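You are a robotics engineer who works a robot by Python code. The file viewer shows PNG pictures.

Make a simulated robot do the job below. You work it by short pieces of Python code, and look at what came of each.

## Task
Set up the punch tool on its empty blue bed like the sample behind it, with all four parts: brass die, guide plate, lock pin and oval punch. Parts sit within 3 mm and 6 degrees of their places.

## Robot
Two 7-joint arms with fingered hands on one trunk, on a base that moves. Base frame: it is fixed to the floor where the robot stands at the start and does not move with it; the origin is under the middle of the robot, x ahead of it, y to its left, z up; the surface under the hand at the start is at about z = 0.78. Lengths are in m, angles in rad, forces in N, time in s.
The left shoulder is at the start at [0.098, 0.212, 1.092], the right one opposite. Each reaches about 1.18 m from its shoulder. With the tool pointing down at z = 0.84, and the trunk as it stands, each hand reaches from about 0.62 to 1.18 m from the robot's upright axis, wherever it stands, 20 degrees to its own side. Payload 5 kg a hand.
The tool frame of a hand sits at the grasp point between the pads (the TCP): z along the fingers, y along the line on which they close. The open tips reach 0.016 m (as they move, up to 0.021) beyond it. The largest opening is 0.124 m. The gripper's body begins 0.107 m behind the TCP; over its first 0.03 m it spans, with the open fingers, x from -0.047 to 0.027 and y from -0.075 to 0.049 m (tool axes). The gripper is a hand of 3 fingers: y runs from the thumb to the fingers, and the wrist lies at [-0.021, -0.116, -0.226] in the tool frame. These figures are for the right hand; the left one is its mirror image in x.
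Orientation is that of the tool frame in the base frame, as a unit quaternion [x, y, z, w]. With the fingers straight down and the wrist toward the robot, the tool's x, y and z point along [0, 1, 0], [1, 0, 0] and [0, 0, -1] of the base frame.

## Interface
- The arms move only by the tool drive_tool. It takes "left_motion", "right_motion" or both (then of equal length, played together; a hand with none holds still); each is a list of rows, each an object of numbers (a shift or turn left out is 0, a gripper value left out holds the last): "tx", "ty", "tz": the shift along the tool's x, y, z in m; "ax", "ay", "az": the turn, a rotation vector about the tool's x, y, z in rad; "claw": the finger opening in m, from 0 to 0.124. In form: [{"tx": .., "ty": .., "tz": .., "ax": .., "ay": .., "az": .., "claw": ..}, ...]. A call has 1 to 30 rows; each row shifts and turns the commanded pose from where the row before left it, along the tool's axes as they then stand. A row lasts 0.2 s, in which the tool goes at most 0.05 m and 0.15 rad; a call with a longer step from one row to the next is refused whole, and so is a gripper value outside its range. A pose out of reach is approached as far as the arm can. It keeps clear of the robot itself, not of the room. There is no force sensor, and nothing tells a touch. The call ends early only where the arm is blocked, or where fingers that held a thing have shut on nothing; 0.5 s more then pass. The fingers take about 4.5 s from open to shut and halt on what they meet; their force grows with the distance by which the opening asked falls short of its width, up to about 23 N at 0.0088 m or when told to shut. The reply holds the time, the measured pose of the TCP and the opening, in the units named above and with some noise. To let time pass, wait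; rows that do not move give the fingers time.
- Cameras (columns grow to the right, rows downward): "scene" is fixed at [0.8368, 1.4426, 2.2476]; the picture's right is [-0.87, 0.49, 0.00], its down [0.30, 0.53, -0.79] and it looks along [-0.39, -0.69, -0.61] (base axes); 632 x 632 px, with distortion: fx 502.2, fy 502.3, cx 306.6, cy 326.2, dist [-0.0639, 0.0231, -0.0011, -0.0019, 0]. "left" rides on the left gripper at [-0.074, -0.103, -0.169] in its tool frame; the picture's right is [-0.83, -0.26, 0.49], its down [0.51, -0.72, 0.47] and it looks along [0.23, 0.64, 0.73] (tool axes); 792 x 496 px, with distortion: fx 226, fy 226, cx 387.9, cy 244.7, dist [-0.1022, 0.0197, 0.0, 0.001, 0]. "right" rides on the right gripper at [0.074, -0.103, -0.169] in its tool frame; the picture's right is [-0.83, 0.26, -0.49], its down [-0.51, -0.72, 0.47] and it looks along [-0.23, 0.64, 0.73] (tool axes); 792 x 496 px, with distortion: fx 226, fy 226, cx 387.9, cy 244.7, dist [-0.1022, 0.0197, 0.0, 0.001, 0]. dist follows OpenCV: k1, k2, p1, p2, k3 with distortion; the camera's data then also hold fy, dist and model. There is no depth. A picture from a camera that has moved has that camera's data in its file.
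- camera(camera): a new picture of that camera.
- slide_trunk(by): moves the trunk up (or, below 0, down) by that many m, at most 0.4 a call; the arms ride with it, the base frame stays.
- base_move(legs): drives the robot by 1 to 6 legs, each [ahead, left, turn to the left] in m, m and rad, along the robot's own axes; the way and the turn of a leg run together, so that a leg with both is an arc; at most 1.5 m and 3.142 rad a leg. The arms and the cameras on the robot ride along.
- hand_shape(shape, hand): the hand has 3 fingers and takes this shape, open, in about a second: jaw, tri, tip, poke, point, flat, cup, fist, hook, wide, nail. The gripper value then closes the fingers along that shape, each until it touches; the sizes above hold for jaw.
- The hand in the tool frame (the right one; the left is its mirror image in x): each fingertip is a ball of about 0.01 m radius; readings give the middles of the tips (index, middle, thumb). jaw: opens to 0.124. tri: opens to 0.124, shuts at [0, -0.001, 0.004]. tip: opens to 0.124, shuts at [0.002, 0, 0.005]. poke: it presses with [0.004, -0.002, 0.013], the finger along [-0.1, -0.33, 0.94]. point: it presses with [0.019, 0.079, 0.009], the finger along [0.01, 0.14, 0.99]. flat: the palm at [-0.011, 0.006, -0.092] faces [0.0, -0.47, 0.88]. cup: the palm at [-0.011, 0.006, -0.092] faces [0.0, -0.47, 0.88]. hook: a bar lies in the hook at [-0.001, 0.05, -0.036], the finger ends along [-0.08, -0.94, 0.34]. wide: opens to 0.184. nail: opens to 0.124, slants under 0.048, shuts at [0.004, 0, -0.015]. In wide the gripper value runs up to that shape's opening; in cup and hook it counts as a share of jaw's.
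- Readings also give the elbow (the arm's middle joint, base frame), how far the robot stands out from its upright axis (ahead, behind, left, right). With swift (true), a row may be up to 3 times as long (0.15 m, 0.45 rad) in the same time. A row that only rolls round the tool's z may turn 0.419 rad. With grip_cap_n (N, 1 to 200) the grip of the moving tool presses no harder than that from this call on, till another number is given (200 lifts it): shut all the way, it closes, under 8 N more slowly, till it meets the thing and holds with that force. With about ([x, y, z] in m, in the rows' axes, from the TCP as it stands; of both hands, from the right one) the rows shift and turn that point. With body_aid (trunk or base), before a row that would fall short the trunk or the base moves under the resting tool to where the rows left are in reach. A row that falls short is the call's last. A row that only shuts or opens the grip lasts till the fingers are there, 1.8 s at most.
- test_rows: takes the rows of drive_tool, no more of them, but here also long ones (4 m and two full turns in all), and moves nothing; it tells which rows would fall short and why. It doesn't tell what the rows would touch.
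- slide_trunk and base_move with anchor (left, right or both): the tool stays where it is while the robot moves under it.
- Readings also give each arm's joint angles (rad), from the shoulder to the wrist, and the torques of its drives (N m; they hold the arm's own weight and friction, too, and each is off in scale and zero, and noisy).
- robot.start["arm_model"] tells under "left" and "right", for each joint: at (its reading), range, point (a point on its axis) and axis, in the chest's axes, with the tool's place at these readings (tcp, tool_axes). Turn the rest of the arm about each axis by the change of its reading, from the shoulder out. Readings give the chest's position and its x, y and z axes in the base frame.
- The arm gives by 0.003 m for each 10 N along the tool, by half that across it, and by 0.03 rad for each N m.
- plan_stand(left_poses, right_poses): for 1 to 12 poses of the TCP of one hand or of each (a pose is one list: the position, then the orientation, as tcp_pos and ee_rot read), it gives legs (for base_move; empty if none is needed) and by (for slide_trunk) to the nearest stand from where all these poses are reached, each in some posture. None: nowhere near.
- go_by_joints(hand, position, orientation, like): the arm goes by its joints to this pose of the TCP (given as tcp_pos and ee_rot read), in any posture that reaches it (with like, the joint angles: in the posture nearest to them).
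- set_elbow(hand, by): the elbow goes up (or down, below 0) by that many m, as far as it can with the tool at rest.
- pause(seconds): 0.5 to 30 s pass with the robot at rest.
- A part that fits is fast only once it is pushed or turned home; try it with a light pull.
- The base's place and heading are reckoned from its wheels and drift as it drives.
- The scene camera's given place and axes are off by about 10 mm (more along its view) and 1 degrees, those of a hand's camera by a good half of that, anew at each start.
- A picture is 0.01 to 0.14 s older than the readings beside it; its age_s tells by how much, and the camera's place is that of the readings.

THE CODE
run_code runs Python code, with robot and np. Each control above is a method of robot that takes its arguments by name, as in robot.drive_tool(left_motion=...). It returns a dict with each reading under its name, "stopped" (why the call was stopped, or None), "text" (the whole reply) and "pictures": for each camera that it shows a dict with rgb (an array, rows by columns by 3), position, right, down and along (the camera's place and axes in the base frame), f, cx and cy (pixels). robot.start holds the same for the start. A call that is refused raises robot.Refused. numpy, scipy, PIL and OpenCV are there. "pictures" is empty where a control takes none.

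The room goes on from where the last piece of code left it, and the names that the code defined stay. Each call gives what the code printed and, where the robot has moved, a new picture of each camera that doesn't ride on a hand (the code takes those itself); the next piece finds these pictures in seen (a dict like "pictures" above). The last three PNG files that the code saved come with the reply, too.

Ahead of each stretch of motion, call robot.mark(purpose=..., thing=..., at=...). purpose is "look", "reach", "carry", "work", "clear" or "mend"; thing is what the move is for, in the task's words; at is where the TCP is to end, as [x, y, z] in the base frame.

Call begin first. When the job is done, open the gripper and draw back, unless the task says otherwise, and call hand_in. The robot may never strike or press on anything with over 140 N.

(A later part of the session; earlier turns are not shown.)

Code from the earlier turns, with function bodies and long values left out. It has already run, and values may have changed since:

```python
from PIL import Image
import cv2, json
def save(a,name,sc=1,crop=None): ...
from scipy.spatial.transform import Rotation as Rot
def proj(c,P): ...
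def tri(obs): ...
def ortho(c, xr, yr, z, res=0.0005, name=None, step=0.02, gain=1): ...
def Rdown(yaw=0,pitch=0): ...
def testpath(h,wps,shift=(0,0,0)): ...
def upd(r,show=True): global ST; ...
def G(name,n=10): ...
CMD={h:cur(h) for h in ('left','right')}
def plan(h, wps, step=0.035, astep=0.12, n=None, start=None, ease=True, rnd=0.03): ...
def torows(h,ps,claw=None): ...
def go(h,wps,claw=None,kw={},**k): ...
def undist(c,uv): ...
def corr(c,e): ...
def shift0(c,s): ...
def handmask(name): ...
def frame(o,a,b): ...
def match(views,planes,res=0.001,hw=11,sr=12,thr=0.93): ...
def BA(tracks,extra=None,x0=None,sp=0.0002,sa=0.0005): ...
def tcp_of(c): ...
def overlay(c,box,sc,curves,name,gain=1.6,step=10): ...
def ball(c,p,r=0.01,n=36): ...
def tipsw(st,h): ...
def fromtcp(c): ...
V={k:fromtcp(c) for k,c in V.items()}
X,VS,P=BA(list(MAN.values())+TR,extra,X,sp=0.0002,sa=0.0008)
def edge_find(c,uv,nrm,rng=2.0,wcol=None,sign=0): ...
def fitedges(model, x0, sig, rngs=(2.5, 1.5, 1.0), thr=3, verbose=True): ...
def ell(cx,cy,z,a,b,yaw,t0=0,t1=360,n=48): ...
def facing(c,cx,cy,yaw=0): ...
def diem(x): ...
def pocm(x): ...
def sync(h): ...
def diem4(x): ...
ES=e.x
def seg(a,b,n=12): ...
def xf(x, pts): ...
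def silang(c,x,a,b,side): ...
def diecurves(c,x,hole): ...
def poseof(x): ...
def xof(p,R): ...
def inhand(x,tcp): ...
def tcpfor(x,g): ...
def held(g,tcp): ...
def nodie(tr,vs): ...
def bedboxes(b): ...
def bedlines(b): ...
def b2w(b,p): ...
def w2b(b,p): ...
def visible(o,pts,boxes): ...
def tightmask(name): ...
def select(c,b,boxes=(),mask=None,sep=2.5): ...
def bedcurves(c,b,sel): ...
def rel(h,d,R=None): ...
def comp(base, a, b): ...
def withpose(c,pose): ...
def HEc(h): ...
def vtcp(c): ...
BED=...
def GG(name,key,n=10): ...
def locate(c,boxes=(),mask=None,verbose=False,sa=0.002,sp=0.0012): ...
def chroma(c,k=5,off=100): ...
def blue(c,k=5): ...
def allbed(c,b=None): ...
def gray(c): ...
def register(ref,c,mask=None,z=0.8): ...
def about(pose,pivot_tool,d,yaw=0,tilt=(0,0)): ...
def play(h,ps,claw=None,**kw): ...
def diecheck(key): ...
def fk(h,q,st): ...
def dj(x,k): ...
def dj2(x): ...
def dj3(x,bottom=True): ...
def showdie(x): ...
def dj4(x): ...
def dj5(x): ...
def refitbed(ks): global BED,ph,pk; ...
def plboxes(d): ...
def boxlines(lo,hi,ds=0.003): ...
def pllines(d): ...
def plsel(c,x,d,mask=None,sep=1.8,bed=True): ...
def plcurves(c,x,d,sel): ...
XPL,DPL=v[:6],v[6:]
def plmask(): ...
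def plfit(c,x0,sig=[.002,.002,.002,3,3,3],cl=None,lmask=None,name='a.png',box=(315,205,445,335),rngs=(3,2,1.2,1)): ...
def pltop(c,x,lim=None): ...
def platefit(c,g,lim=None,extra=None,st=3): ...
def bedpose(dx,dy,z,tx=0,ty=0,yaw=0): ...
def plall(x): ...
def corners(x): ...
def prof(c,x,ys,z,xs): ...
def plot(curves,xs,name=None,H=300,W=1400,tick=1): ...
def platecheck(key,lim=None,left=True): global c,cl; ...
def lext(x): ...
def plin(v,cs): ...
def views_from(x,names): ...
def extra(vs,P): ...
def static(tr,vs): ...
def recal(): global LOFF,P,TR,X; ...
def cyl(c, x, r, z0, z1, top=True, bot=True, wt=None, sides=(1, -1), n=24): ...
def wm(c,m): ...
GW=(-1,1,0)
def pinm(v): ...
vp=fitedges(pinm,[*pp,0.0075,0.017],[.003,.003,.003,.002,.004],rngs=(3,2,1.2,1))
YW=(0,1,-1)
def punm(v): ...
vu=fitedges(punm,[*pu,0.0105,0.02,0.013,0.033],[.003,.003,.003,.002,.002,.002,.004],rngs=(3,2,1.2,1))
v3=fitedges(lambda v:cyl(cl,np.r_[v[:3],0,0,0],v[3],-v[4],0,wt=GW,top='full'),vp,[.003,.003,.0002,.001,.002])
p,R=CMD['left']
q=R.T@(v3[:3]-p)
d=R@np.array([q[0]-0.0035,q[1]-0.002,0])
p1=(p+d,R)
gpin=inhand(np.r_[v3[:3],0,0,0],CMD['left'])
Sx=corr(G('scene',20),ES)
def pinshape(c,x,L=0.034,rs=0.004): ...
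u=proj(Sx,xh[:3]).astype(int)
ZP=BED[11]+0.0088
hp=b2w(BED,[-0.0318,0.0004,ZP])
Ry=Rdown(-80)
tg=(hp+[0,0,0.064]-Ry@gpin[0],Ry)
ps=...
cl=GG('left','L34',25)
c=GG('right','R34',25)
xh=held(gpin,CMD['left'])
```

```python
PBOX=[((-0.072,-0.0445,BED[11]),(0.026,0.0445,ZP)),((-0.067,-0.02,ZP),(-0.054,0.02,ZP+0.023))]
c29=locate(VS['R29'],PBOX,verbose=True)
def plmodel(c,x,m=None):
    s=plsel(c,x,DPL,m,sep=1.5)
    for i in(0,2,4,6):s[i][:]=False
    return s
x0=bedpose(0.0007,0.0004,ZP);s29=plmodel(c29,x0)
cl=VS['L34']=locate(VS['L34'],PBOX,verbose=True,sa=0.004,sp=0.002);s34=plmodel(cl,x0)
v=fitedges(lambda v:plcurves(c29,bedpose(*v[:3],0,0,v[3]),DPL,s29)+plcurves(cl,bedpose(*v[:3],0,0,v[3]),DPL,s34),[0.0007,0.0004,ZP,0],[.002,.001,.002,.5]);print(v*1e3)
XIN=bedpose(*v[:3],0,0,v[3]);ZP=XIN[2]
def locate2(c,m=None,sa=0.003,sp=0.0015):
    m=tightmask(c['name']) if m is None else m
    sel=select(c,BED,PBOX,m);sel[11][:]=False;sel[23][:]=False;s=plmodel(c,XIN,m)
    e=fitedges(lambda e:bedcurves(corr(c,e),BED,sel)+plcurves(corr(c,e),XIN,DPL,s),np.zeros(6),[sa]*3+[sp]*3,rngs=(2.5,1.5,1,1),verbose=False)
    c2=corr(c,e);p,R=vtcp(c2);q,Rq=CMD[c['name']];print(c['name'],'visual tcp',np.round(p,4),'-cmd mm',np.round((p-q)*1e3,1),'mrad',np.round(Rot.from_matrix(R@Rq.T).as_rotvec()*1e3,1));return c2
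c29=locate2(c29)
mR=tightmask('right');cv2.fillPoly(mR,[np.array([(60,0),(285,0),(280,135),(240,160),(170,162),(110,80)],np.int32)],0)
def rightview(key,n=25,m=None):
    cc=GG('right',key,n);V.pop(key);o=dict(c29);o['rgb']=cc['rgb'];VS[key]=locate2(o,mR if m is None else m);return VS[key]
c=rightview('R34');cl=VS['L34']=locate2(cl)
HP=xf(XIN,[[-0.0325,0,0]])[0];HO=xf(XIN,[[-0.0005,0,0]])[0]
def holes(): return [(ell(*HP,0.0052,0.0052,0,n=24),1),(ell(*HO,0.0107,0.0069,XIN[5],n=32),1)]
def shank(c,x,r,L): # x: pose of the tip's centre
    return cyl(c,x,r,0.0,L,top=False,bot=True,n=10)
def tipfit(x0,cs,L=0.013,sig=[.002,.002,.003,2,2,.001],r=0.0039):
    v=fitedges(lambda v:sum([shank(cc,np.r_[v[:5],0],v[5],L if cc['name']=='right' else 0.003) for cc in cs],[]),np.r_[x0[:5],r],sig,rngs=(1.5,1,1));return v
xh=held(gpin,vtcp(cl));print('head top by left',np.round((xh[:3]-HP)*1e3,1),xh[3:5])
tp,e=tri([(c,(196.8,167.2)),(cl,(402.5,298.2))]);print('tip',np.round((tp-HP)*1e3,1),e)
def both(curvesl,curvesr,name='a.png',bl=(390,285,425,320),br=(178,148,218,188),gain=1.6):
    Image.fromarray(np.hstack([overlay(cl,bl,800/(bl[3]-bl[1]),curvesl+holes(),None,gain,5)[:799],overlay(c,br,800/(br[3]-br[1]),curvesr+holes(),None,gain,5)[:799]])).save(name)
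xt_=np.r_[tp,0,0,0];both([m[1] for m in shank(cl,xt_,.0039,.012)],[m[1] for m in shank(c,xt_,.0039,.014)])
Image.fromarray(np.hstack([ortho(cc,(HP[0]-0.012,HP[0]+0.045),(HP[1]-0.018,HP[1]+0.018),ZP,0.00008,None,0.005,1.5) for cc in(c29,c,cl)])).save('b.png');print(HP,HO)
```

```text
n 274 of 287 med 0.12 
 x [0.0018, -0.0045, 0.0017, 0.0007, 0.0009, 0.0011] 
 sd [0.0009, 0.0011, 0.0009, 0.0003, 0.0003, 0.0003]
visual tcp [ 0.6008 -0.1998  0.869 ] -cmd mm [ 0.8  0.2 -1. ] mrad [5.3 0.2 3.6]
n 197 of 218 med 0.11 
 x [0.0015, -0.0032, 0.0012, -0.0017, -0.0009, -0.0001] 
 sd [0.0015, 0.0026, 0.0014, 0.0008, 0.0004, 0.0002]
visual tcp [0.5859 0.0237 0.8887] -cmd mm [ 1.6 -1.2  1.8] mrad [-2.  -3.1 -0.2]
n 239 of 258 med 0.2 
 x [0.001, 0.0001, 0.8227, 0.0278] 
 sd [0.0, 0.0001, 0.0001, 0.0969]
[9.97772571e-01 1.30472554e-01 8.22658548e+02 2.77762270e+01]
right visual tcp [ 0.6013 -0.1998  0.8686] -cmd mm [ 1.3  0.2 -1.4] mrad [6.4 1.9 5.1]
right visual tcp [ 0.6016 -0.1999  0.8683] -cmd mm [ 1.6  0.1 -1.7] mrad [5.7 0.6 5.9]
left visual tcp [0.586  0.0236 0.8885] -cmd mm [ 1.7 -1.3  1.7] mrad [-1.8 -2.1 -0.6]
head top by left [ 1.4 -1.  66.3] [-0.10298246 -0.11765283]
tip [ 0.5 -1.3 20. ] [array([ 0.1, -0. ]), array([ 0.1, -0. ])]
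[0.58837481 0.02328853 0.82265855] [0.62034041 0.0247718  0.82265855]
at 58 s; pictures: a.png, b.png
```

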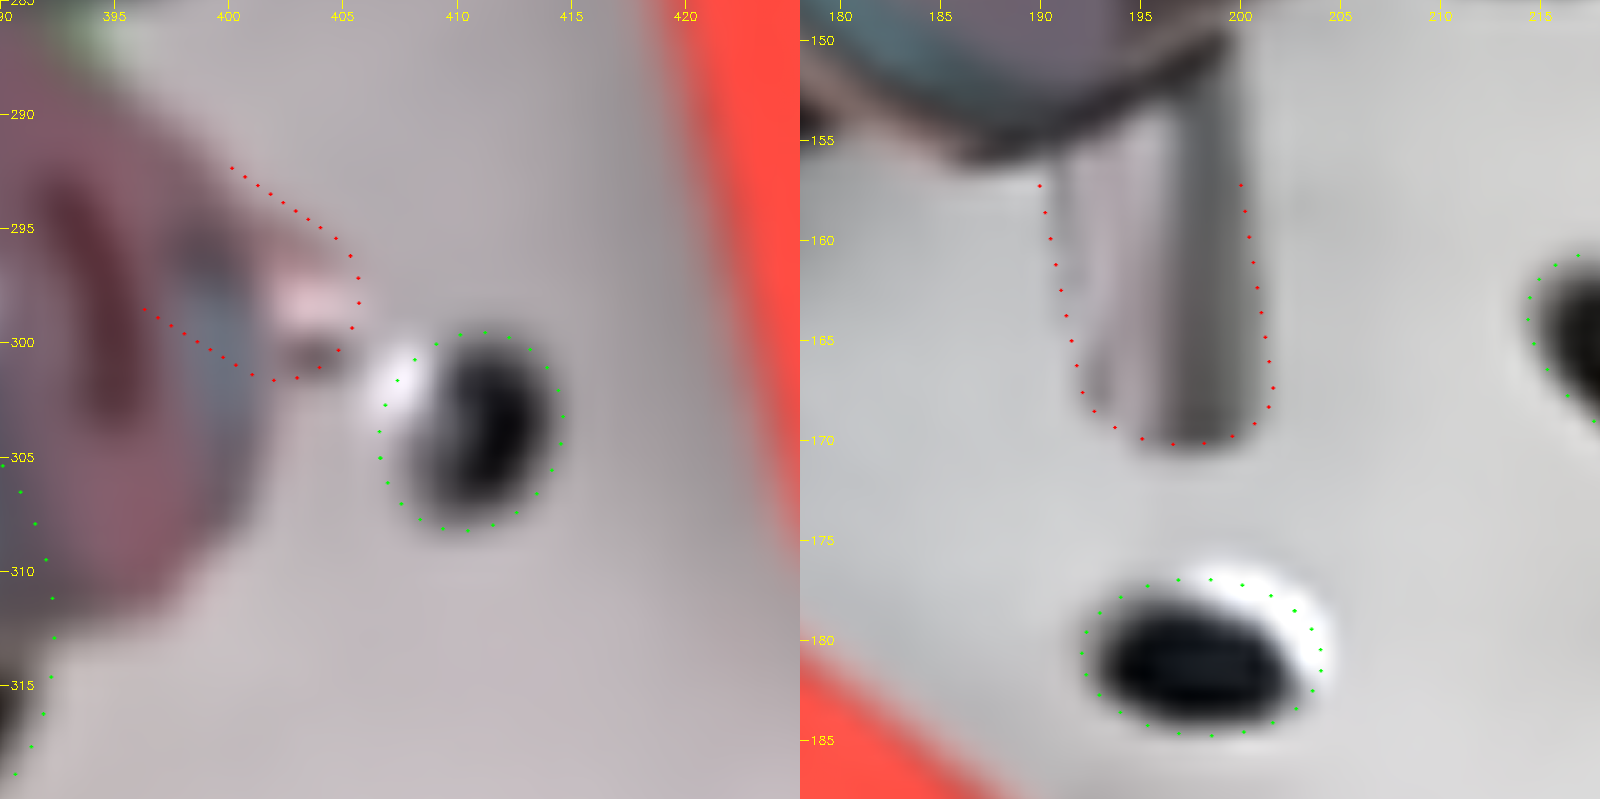

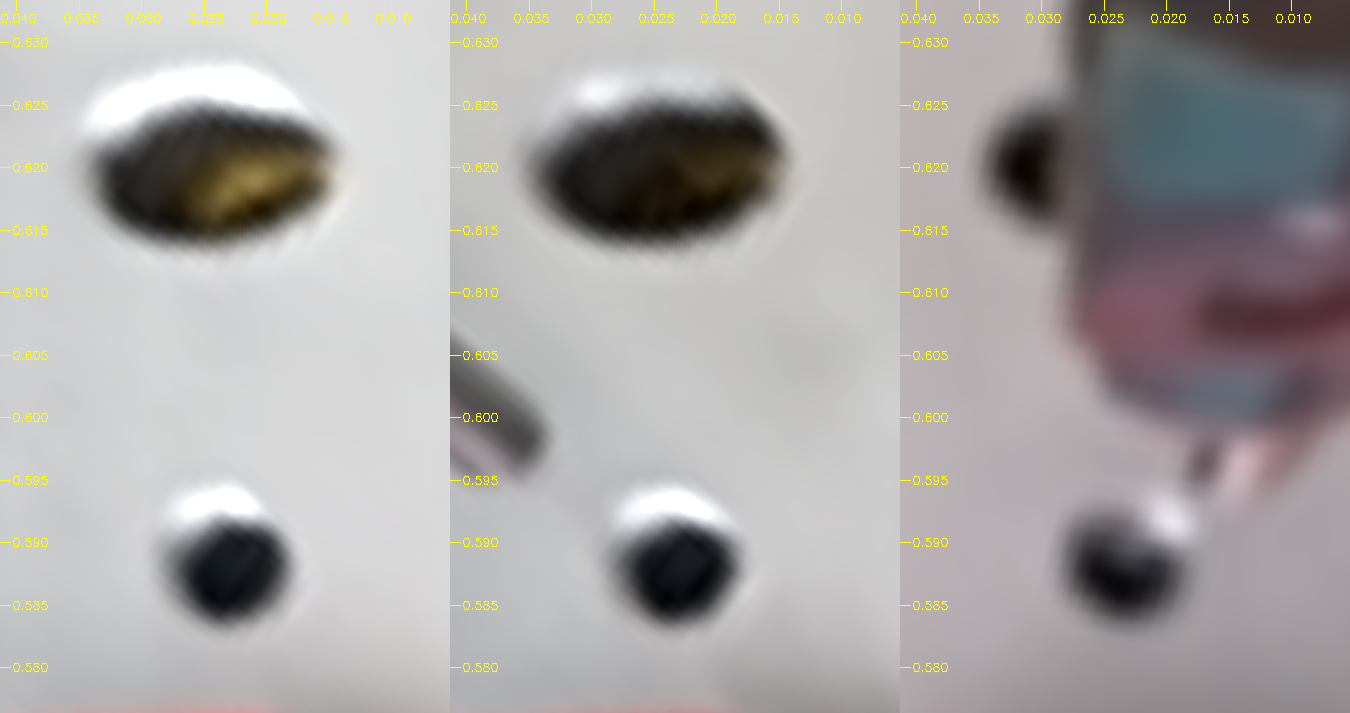

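```python
pv_=vtcp(cl);gtip=inhand(np.r_[tp,0,0,0],pv_)
r=play('left',plan('left',[about(CMD['left'],gtip[0],[-0.0004,0.0013,-0.0165],0,(0,-0.6))],step=0.007))
cl=VS['L35']=locate2(GG('left','L35',25));c=rightview('R35',m=mR*(np.arange(496)[:,None]>0))
x0=held(gtip,vtcp(cl));print('pred tip',np.round((x0[:3]-HP)*1e3,1))
both([m[1] for m in shank(cl,x0,.0039,.012)],[m[1] for m in shank(c,x0,.0039,.014)],br=(178,155,218,195))
```

```text
stopped None t 59.4 cmd [0.5834 0.0262 0.8704] read-cmd mm [ 0.7 -0.9  2.2] w 0.0053 [[-0.0092, 0.0078, 0.0044], [0.0153, 0.0143, 0.0056], [-0.0007, -0.0127, 0.0031]] [60.52, -0.28, 11.14, 9.85, 0.87, 0.76, -0.11]
left visual tcp [0.5841 0.0245 0.8732] -cmd mm [ 0.7 -1.7  2.9] mrad [-5.6  1.2 -2. ]
right visual tcp [ 0.6018 -0.2     0.8678] -cmd mm [ 1.8 -0.  -2.2] mrad [6.6 1.4 5.9]
pred tip [-1.  -0.5  4.7]
at 59 s; pictures: scene, a.png
```

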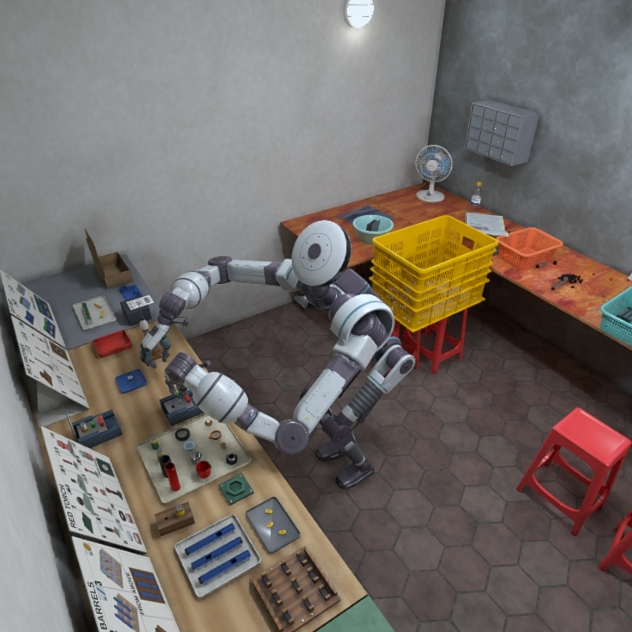

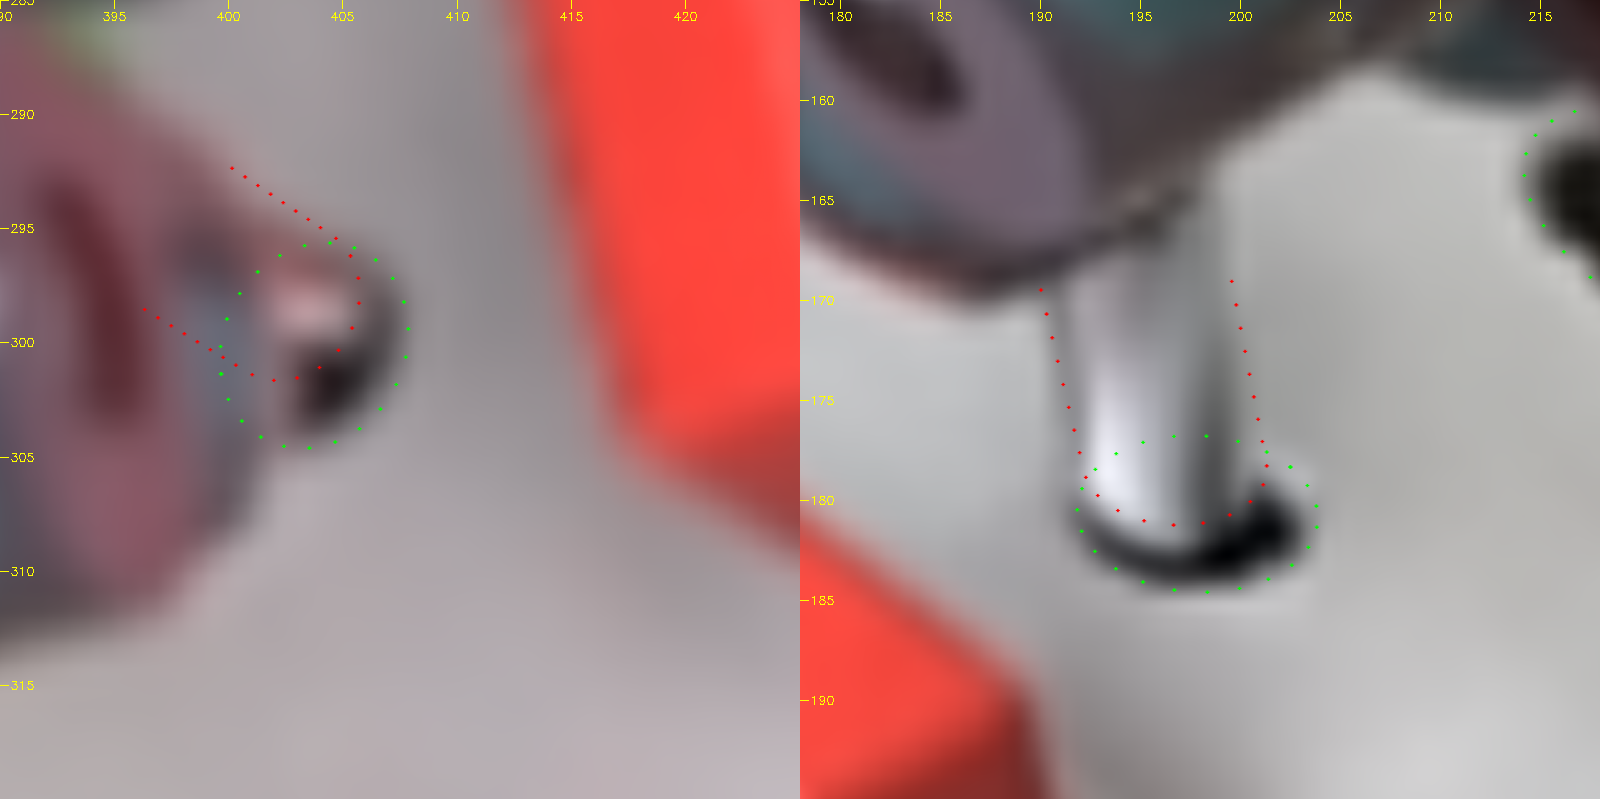

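```python
tp,e=tri([(c,(196.4,178.9)),(cl,(402.6,298.2))]);off=tp-HP;print('tip',np.round(off*1e3,1),e)
gtip=inhand(np.r_[tp,0,0,0],vtcp(cl));b=CMD['left'];d=np.array([-off[0],-off[1],0])
ps=[(b[0]+d+[0,0,dz],b[1]) for dz in(-0.001,-0.003,-0.005,-0.008,-0.012)]
r=play('left',ps)
mR2=mR.copy();cv2.fillPoly(mR2,[np.array([(100,60),(285,60),(280,165),(240,195),(165,195),(120,130)],np.int32)],0)
cl=VS['L36']=locate2(GG('left','L36',15));c=rightview('R36',15,m=mR2)
x0=held(gtip,vtcp(cl));print('pred tip',np.round((x0[:3]-HP)*1e3,1))
both([m[1] for m in shank(cl,x0,.0039,.012)]+pinshape(cl,held(gpin,vtcp(cl)))[:4],[m[1] for m in shank(c,x0,.0039,.014)],bl=(368,268,425,320),br=(165,145,225,205))
```

```text
tip [-1.2 -0.6  4.3] [array([ 0.3, -0.2]), array([ 0.3, -0. ])]
stopped None t 60.8 cmd [0.5846 0.0269 0.8584] read-cmd mm [ 0.8 -1.2  1.5] w 0.0064 [[-0.009, 0.0094, 0.0042], [0.0158, 0.0127, 0.0048], [-0.0007, -0.0127, 0.0031]] [59.94, -0.51, 12.01, 10.31, 0.66, 0.81, 0.04]
left visual tcp [0.5853 0.0253 0.8611] -cmd mm [ 0.7 -1.5  2.7] mrad [-7.3 -0.1 -2.3]
right visual tcp [ 0.6016 -0.2     0.8674] -cmd mm [ 1.6 -0.  -2.6] mrad [8.2 0.  5.4]
pred tip [ 0.   0.1 -7.9]
at 61 s; pictures: scene, a.png
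```

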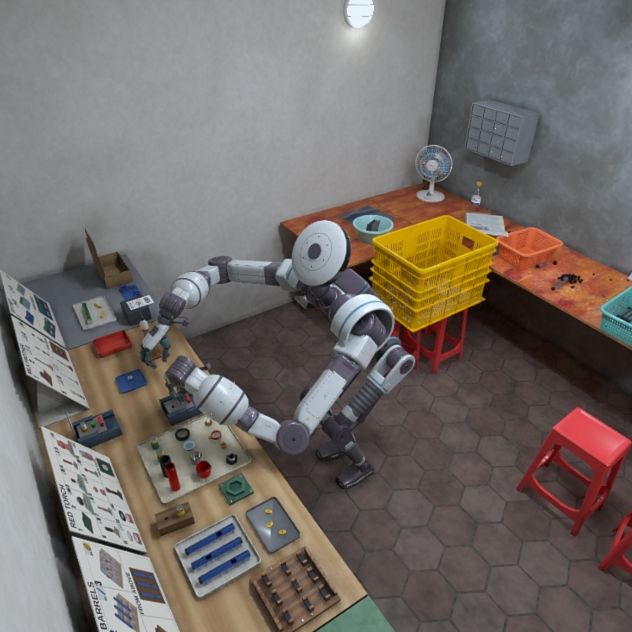

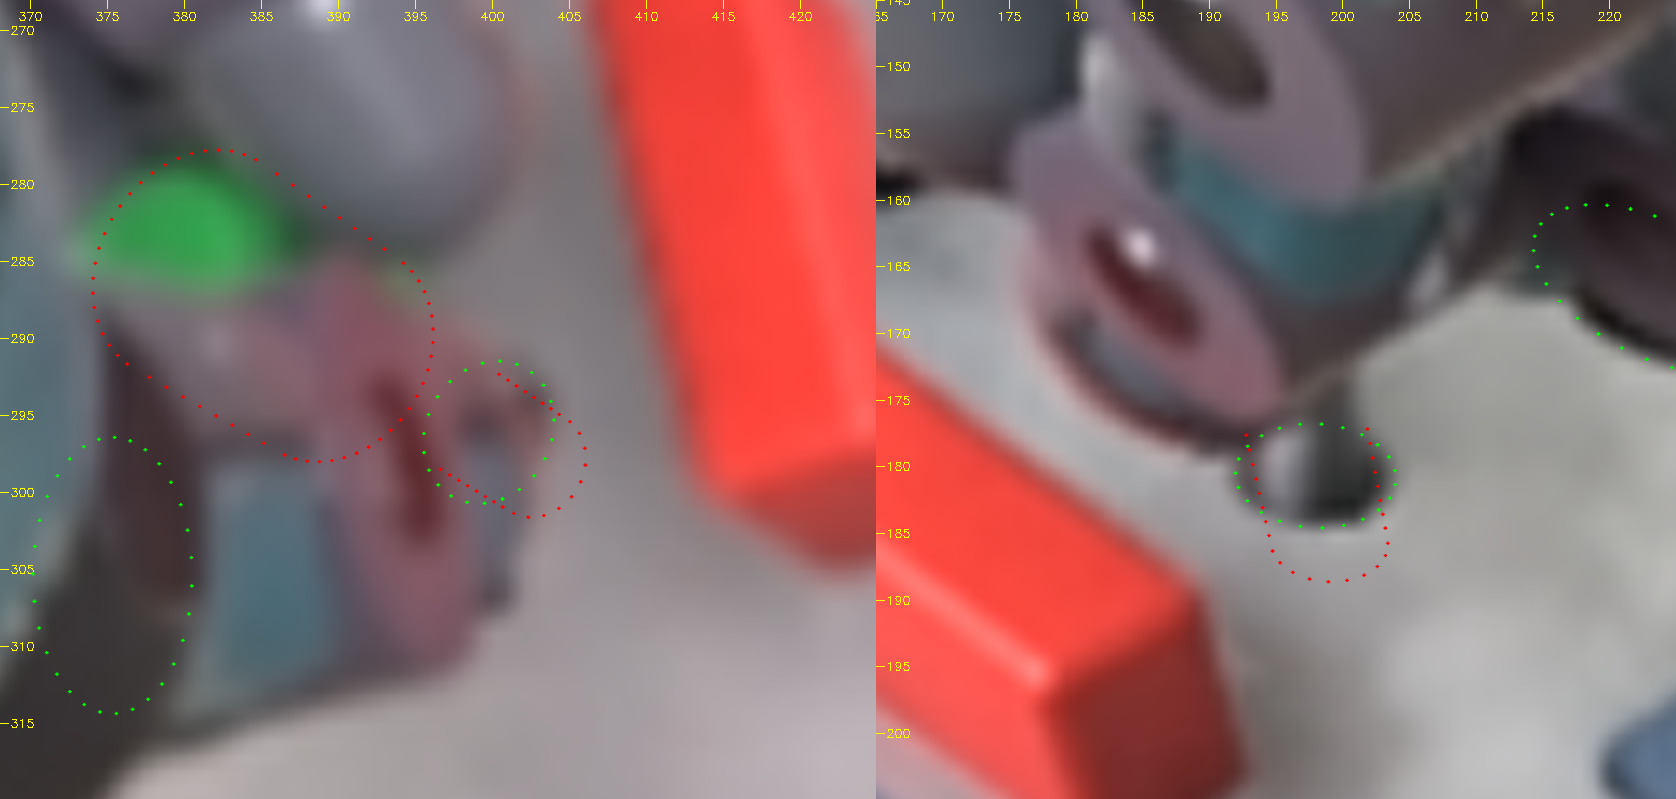

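```python
b=CMD['left']
robot.mark(purpose='work',thing='lock pin',at=list(map(float,b[0]+[0,0,-0.0195])))
ps=[(b[0]+[dx,0,dz],b[1]) for dx,dz in((0,-0.004),(-.0001,-0.009),(-.0003,-0.013),(-.0003,-0.0155),(-.0003,-0.0175),(-.0003,-0.0195))]
r=play('left',ps)
cv2.fillPoly(mR2,[np.array([(100,60),(285,60),(280,185),(240,205),(165,205),(120,150)],np.int32)],0)
cl=VS['L37']=locate2(GG('left','L37',15));c=rightview('R37',15,m=mR2)
x0=held(gpin,vtcp(cl));print('pred head top',np.round((x0[:3]-HP)*1e3,1))
both(pinshape(cl,x0)[:4],[],bl=(360,255,435,325),br=(135,125,235,225))
```

```text
stopped None t 62.3 cmd [0.5843 0.0269 0.8389] read-cmd mm [ 0.1 -1.5  1. ] w 0.0065 [[-0.009, 0.0094, 0.0042], [0.0158, 0.0127, 0.0048], [-0.0015, -0.0125, 0.0032]] [59.2, -0.27, 10.59, 9.89, 0.89, 0.78, -0.17]
left visual tcp [0.584  0.0262 0.8396] -cmd mm [-0.3 -0.6  0.7] mrad [-1.5 -3.  -5. ]
right visual tcp [ 0.6017 -0.2     0.8669] -cmd mm [ 1.7 -0.  -3.1] mrad [9.  1.3 5.3]
pred head top [-0.6  1.5 17.3]
at 62 s; pictures: scene, a.png
```

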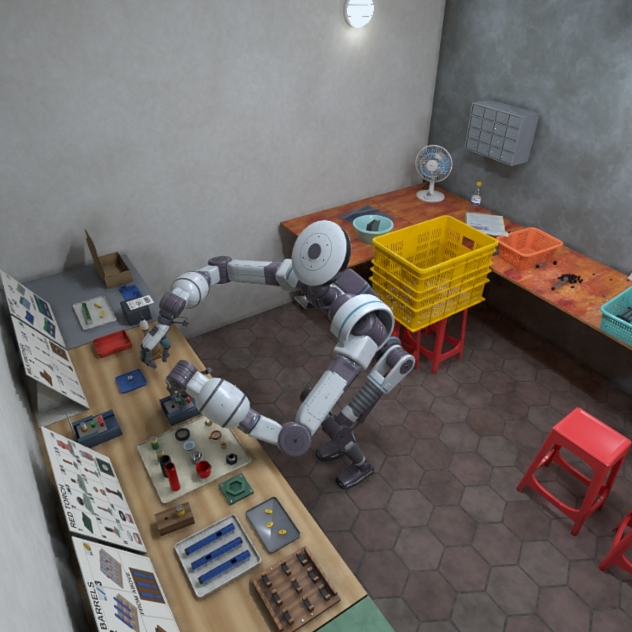

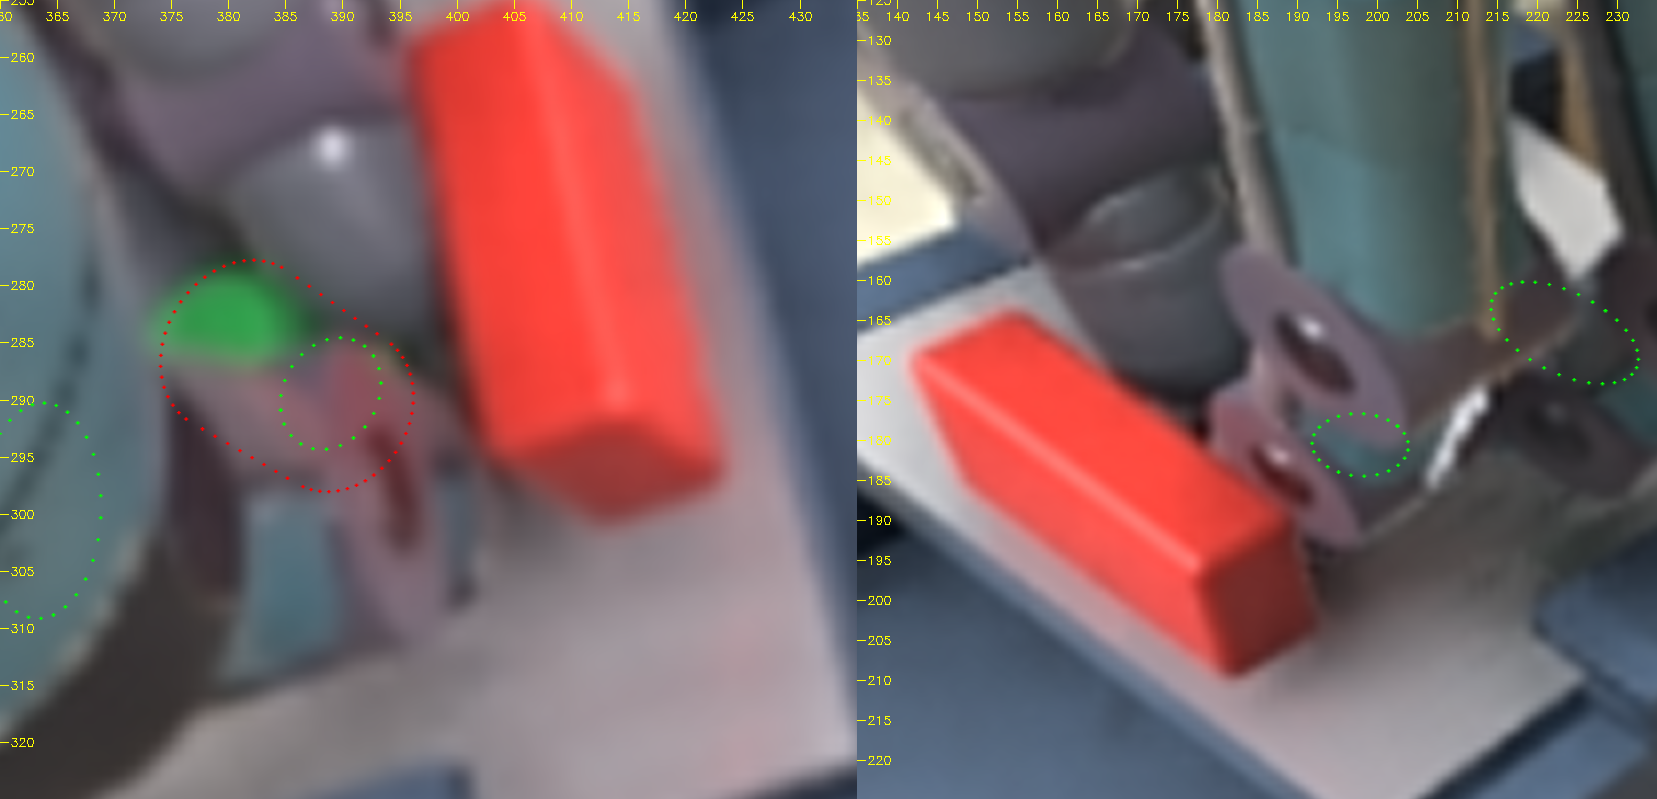

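```python
b=CMD['left']
robot.mark(purpose='clear',thing='lock pin',at=list(map(float,b[0]+[0,0,0.05])))
r=play('left',[b],claw=0.024)
Ry=Rdown(-50);pg=np.array([vu[0]-0.0007,vu[1]+0.0005,vu[2]])-Ry@[0.0035,0.0015,0]
ps=plan('left',[(b[0]+[0.002,0,0.06],b[1]),((0.62,0.25,0.955),Rdown(-68)),((0.70,0.45,0.945),Rdown(-52)),(pg+[0,0,0.04],Ry)],step=0.04,rnd=0.025)
for yw in(-132,48,-42):
    print(yw,robot.test_rows(left_motion=torows('left',[ps[-1],(np.array([0.68,0.4,0.97]),Rdown(-50)),(HO+[0,0,0.1],Rdown(yw)),(HO+[0,0,0.03],Rdown(yw))]))['text'])
robot.mark(purpose='reach',thing='oval punch',at=list(map(float,pg)))
r=play('left',ps,claw=[0.024]*3+[0.038]*(len(ps)-3))
cl=GG('left','L38',20);c=rightview('R38',25,m=tightmask('right'))
vq=fitedges(lambda v:cyl(c,np.r_[v[:3],0,0,0],v[3],-v[4],0,wt=GW),[*(HP+[0,0,0.018]),0.0074,0.018],[.0004,.0004,.003,.001,.002]);print('pin top over plate',(vq[:3]-HP)*1e3)
Image.fromarray(np.hstack([overlay(cl,(360,250,460,350),8,[m[1] for m in cyl(cl,np.r_[vu[:3],0,0,0],vu[3],-0.02,0,bot=False,top='full')+cyl(cl,np.r_[vu[:3],0,0,0],vu[5],-vu[6],-0.02,top=False)],None,1.7),overlay(c,(140,125,250,225),8,[m[1] for m in cyl(c,np.r_[HP+[0,0,0.018],0,0,0],.0074,-0.018,0)]+holes()[1:],None,1.6)])).save('a.png')
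```

```text
stopped None t 63.7 cmd [0.5843 0.0269 0.8389] read-cmd mm [ 0.2 -1.4  1. ] w 0.0273 [[-0.0095, 0.0226, 0.0039], [0.0168, 0.0224, 0.0055], [0.0002, -0.0232, 0.0019]] [59.71, -1.2, 11.77, 10.64, 1.1, 0.73, 0.04]
-132 every row is in reach
left fingertips at the last pose, as now bent (base frame): [[0.6, 0.013, 0.85], [0.618, -0.003, 0.849], [0.637, 0.041, 0.851]]
48 every row is in reach
left fingertips at the last pose, as now bent (base frame): [[0.643, 0.034, 0.85], [0.624, 0.051, 0.849], [0.606, 0.007, 0.851]]
-42 every row is in reach
left fingertips at the last pose, as now bent (base frame): [[0.632, 0.002, 0.85], [0.648, 0.021, 0.849], [0.604, 0.039, 0.851]]
stopped None t 67.4 cmd [0.7414 0.479  0.8877] read-cmd mm [0.5 0.2 1.5] w 0.0395 [[-0.0091, 0.0286, 0.0042], [0.016, 0.0284, 0.0053], [-0.0001, -0.03, 0.003]] [62.55, 6.82, 9.41, 12.27, 1.35, 0.6, 0.02]
right visual tcp [ 0.6016 -0.1999  0.8682] -cmd mm [ 1.6  0.1 -1.8] mrad [5.2 2.1 5. ]
n 64 of 64 med 0.18 
 x [0.5881, 0.0235, 0.8409, 0.0073, 0.0176] 
 sd [0.0002, 0.0003, 0.0004, 0.0001, 0.0003]
pin top over plate [-0.27011617  0.17450109 18.20607821]
at 67 s; pictures: scene, a.png
```

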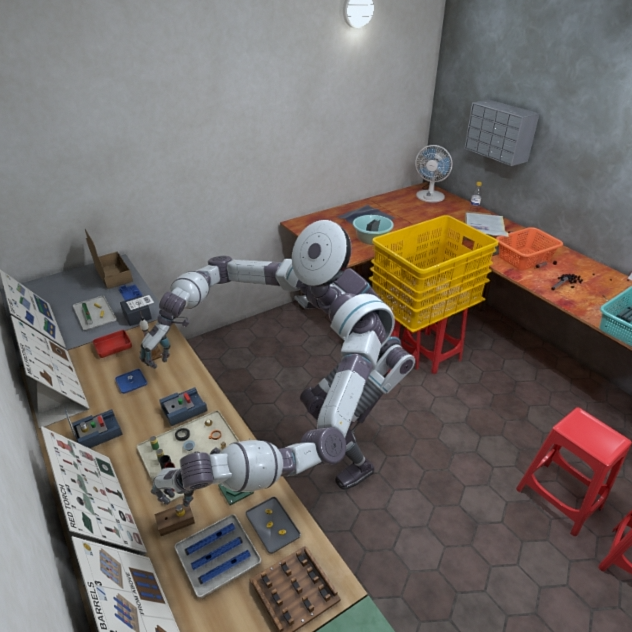

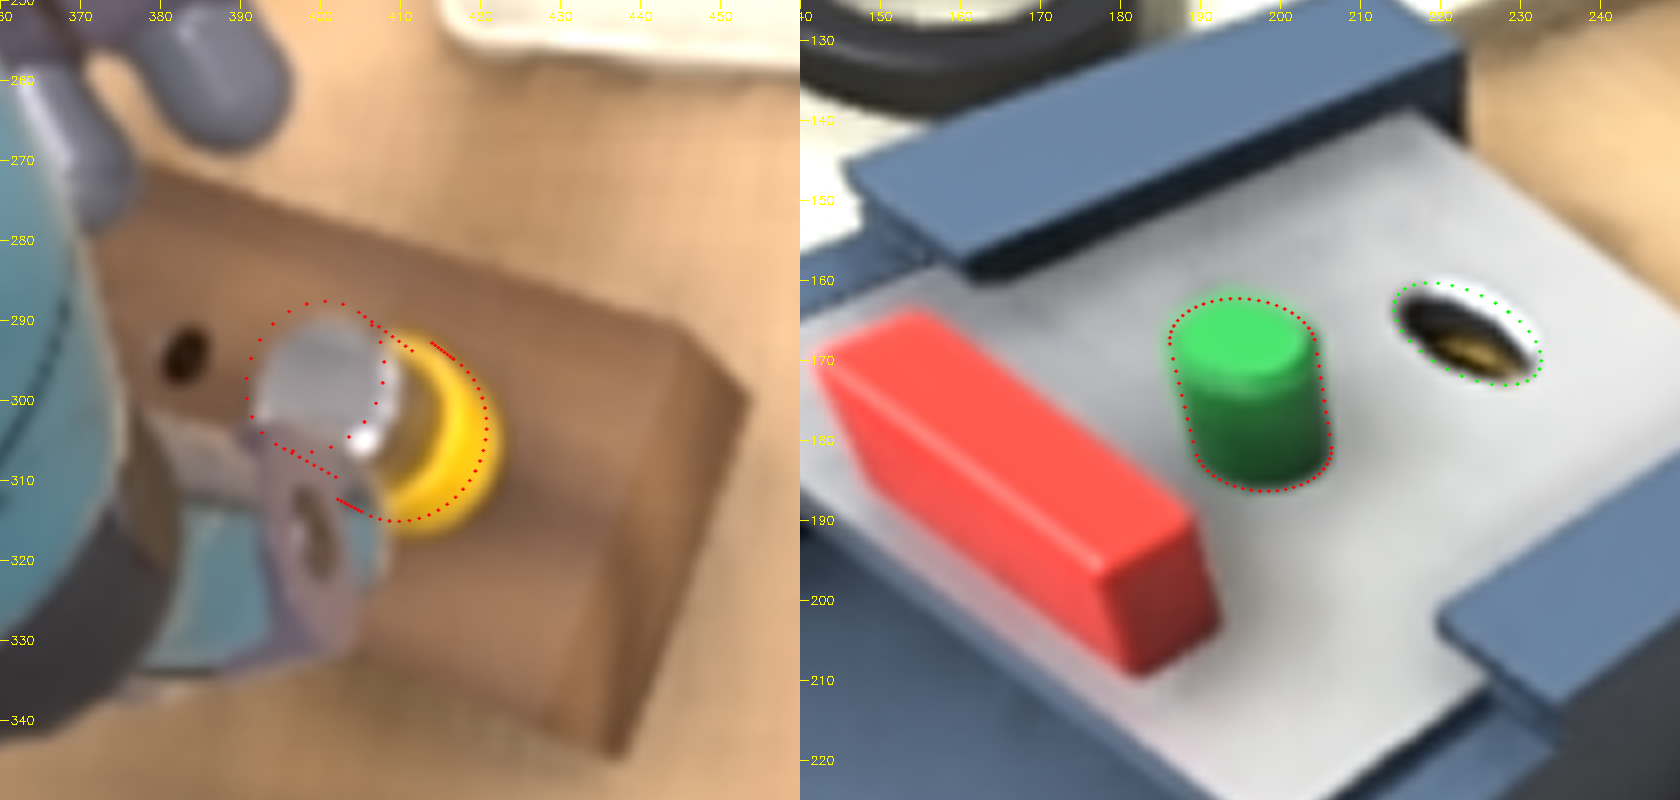

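```python
m38=np.ones((496,792),np.uint8);cv2.fillPoly(m38,[np.array([(370,298),(400,301),(408,307),(411,318),(405,335),(370,335)],np.int32)],0)
def pun1(cc,v): return cyl(cc,np.r_[v[:3],0,0,0],v[3],-0.02,0,bot=False,wt=(-.3,0,1),sides=())+cyl(cc,np.r_[v[:3],0,0,0],v[4],-v[5],-0.02,top=False,wt=YW)
v31=fitedges(lambda v:pun1(VS['L31'],v),[*vu[:3],vu[3],vu[5],0.031],[.003,.003,.0003,.001,.001,.002],rngs=(3,2,1,1))
v38=fitedges(lambda v:pun1(wm(cl,m38),v),[v31[0],v31[1],vu[2]-0.001,*v31[3:]],[.003,.003,.0003,.0001,.0001,.0005],rngs=(3,2,1,1))
pg=np.array([v38[0],v38[1],vu[2]-0.002])-Ry@[0.0035,0.0005,0];print(pg)
r=play('left',plan('left',[(pg+[0,0,0.025],Ry),(pg,Ry)],step=0.014),claw=0.036)
cl=GG('left','L39',20)
v39=fitedges(lambda v:pun1(wm(cl,m38),v),[v38[0],v38[1],vu[2]-0.0005,*v31[3:]],[.003,.003,.0003,.0001,.0001,.0005],rngs=(3,2,1,1))
p,R=CMD['left'];q=R.T@(v39[:3]-p);print('punch in tool',q)
overlay(cl,(350,245,440,335),9,[m[1] for m in pun1(cl,v39)],'a.png',1.7);
```

```text
n 64 of 64 med 0.18 
 x [0.7446, 0.4811, 0.8477, 0.0109, 0.0128, 0.0296] 
 sd [0.0002, 0.0002, 0.0003, 0.0001, 0.0001, 0.0006]
n 44 of 64 med 0.2 
 x [0.7436, 0.4811, 0.8467, 0.0109, 0.0128, 0.0297] 
 sd [0.0002, 0.0001, 0.0003, 0.0001, 0.0001, 0.0004]
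[0.74058983 0.47920559 0.84572429]
stopped None t 68.9 cmd [0.7406 0.4792 0.8457] read-cmd mm [-0.2 -0.5 -1.5] w 0.0366 [[-0.0079, 0.0273, 0.0054], [0.0142, 0.0282, 0.0049], [-0.0006, -0.029, 0.0031]] [62.56, 8.25, 10.04, 12.24, 1.43, 0.57, 0.02]
n 36 of 64 med 0.2 
 x [0.7444, 0.4804, 0.8473, 0.011, 0.0129, 0.0302] 
 sd [0.0003, 0.0002, 0.0003, 0.0001, 0.0001, 0.0004]
punch in tool [ 0.00365662  0.00157424 -0.00158791]
at 69 s; pictures: scene, a.png
```

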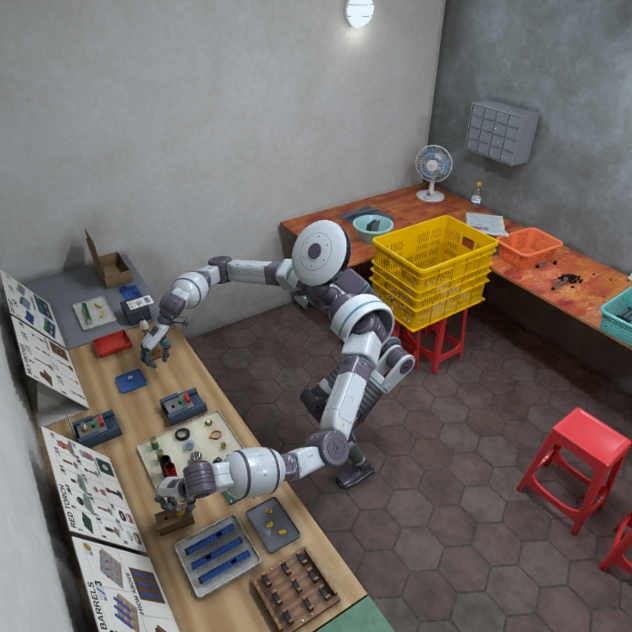

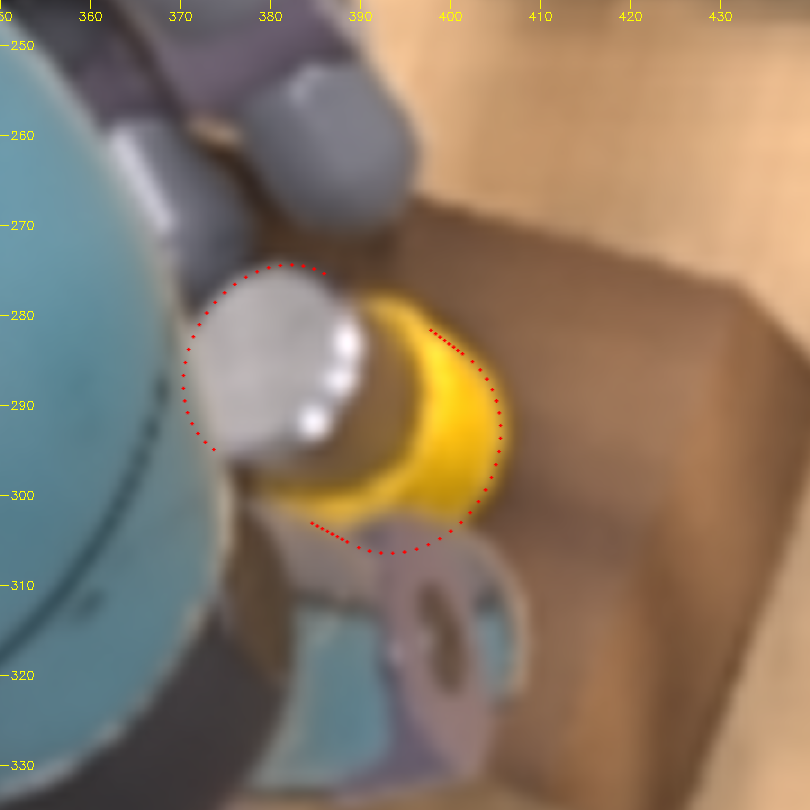

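```python
r=play('left',[CMD['left']],claw=0.0,grip_cap_n=12)
c40=GG('left','L40',15)
gpun=inhand(np.r_[v39[:3],0,0,0],CMD['left'])
robot.mark(purpose='carry',thing='oval punch',at=list(map(float,HO+[0,0,0.03])))
r=play('left',plan('left',[rel('left',[0,0,0.06])],step=0.012))
cl=GG('left','L41',30);Sx=corr(G('scene',30),ES)
xh=held(gpun,CMD['left']);u=proj(Sx,xh[:3]).astype(int)
Image.fromarray(np.hstack([overlay(c40,(360,255,435,330),8,[m[1] for m in pun1(c40,v39)],None,1.7),overlay(cl,(360,255,435,330),8,[m[1] for m in pun1(cl,np.r_[xh[:3],v39[3:]])],None,1.7),overlay(Sx,(u[0]-20,u[1]-15,u[0]+25,u[1]+35),12,[],None,1.7)])).save('a.png')
ortho(cl,(0.70,0.83),(0.44,0.52),0.8165,0.00015,'b.png',0.01,1.8);
```

```text
stopped None t 70.7 cmd [0.7406 0.4792 0.8457] read-cmd mm [-0.5 -0.4 -1.6] w 0.0142 [[-0.008, 0.0131, 0.005], [0.015, 0.0164, 0.0053], [-0.0003, -0.0187, 0.0032]] [61.37, 8.52, 11.11, 12.34, 1.38, 0.6, -0.19]
stopped None t 72.4 cmd [0.7406 0.4792 0.9057] read-cmd mm [ 0.7  0.5 -0.4] w 0.0125 [[-0.0085, 0.0126, 0.0047], [0.015, 0.0164, 0.0053], [-0.0003, -0.0187, 0.0032]] [63.71, 6.34, 9.85, 12.04, 1.47, 0.67, -0.04]
at 72 s; pictures: scene, a.png, b.png
```

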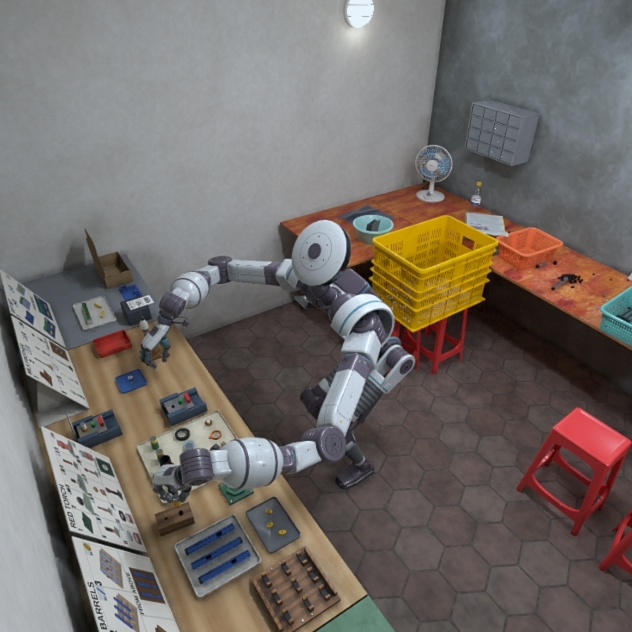

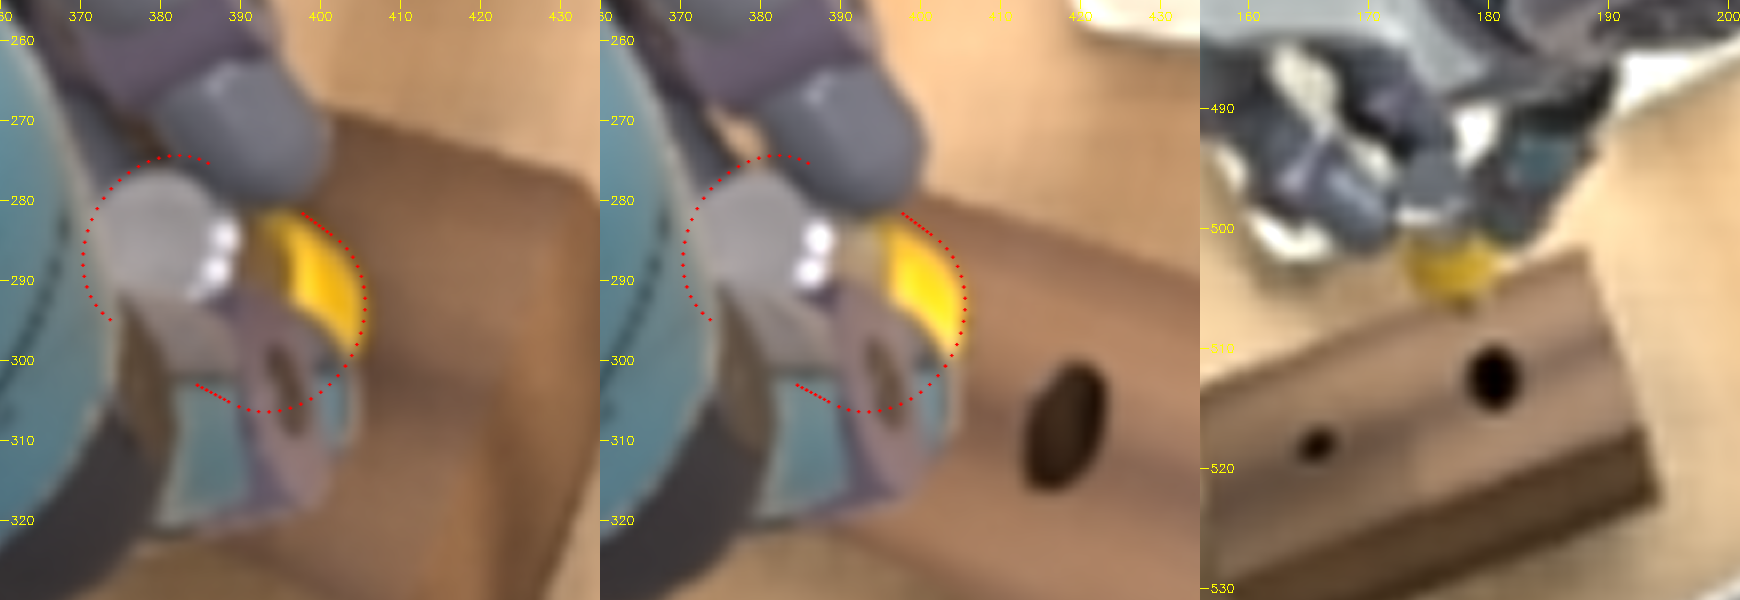

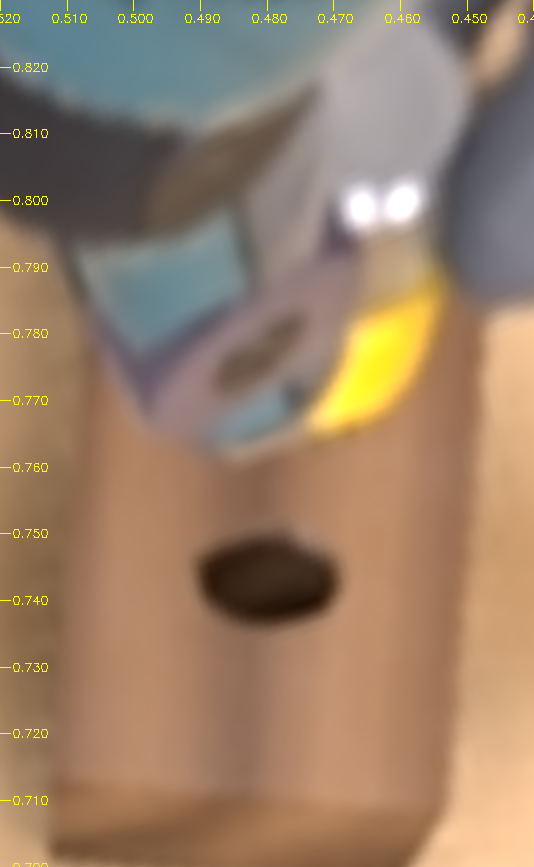

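```python
vh=fitedges(lambda v:[(cl,ell(v[0],v[1],0.8165,v[2],v[3],v[4],n=60))],[0.7432,0.4798,0.0105,0.0065,-4],[.002,.002,.002,.002,8])
vb=fitedges(lambda v:[(cl,xf([v[0],v[1],0.8165,0,0,v[2]],seg(a,b_,20))) for a,b_ in(((-0.028,-v[3],0),(0.035,-v[3],0)),((-0.028,v[3],0),(0.025,v[3],0)),((-0.033,-.025,0),(-0.033,.025,0)))],[0.7432,0.4798,-4,0.0295],[.002,.002,4,.002])
phi=vb[2];print('oval',vh[4],'block',phi)
gpun=inhand(np.r_[v39[:3],0,0,phi],tcp_of(c40))
tg=tcpfor(np.r_[HO+[0,0,0.068],0,0,XIN[5]],gpun);tg=(tg[0]-[0.0007,-0.0013,0.002],tg[1]);print(tg[0])
ps=plan('left',[((0.70,0.46,0.955),Rdown(-49)),((0.645,0.36,0.972),Rdown(-48)),(tg[0]+[0.002,0.03,0.04],tg[1]),tg],step=0.042,rnd=0.04)
print(robot.test_rows(left_motion=torows('left',ps))['text'])
r=play('left',ps)
cl=VS['L42']=locate2(GG('left','L42',25));c=rightview('R42',25,m=mR*(np.arange(496)[:,None]>150).astype(np.uint8))
def punshape(cc,x,L=0.019):
    return [m[1] for m in cyl(cc,x,0.011,-0.018,0,bot=False,top='full')+cyl(cc,x,0.0129,-0.0302,-0.018,top=False)]+[(xf(x,ell(0,0,-0.0302-L,0.0095,0.0055,0,n=24)),2)]
xh=held(gpun,vtcp(cl));print('top',np.round((xh[:3]-HO)*1e3,1),xh[3:])
save(c['rgb'],'r.png',2)
both(punshape(cl,xh),punshape(c,xh),bl=(365,268,430,328),br=(185,110,255,180))
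```

```text
n 60 of 60 med 0.1 
 x [0.7429, 0.4798, 0.0105, 0.0065, -2.1626] 
 sd [0.0001, 0.0001, 0.0001, 0.0001, 1.3663]
n 52 of 60 med 0.19 
 x [0.7435, 0.48, -4.7207, 0.03] 
 sd [0.0001, 0.0001, 0.2545, 0.0001]
oval -2.1626056083322784 block -4.720723046746553
[0.6160059  0.02444716 0.88707064]
every row is in reach
left fingertips at the last pose, as now bent (base frame): [[0.62, 0.009, 0.883], [0.64, 0.024, 0.883], [0.604, 0.035, 0.885]]
stopped None t 75.6 cmd [0.616  0.0244 0.8871] read-cmd mm [ 0.9 -1.3  1.5] w 0.0125 [[-0.0085, 0.0126, 0.0047], [0.015, 0.0164, 0.0053], [-0.0003, -0.0187, 0.0032]] [59.47, -0.99, 12.45, 10.01, 0.07, 1.05, -0.21]
left visual tcp [0.6162 0.0224 0.8895] -cmd mm [ 0.2 -2.   2.5] mrad [-4.  -0.3  0.3]
right visual tcp [ 0.6021 -0.1999  0.8677] -cmd mm [ 2.1  0.1 -2.3] mrad [6.6 2.8 6.3]
top [-0.5 -0.7 68.4] [-0.22720403 -0.01979261  2.67317669]
at 76 s; pictures: scene, r.png, a.png
```

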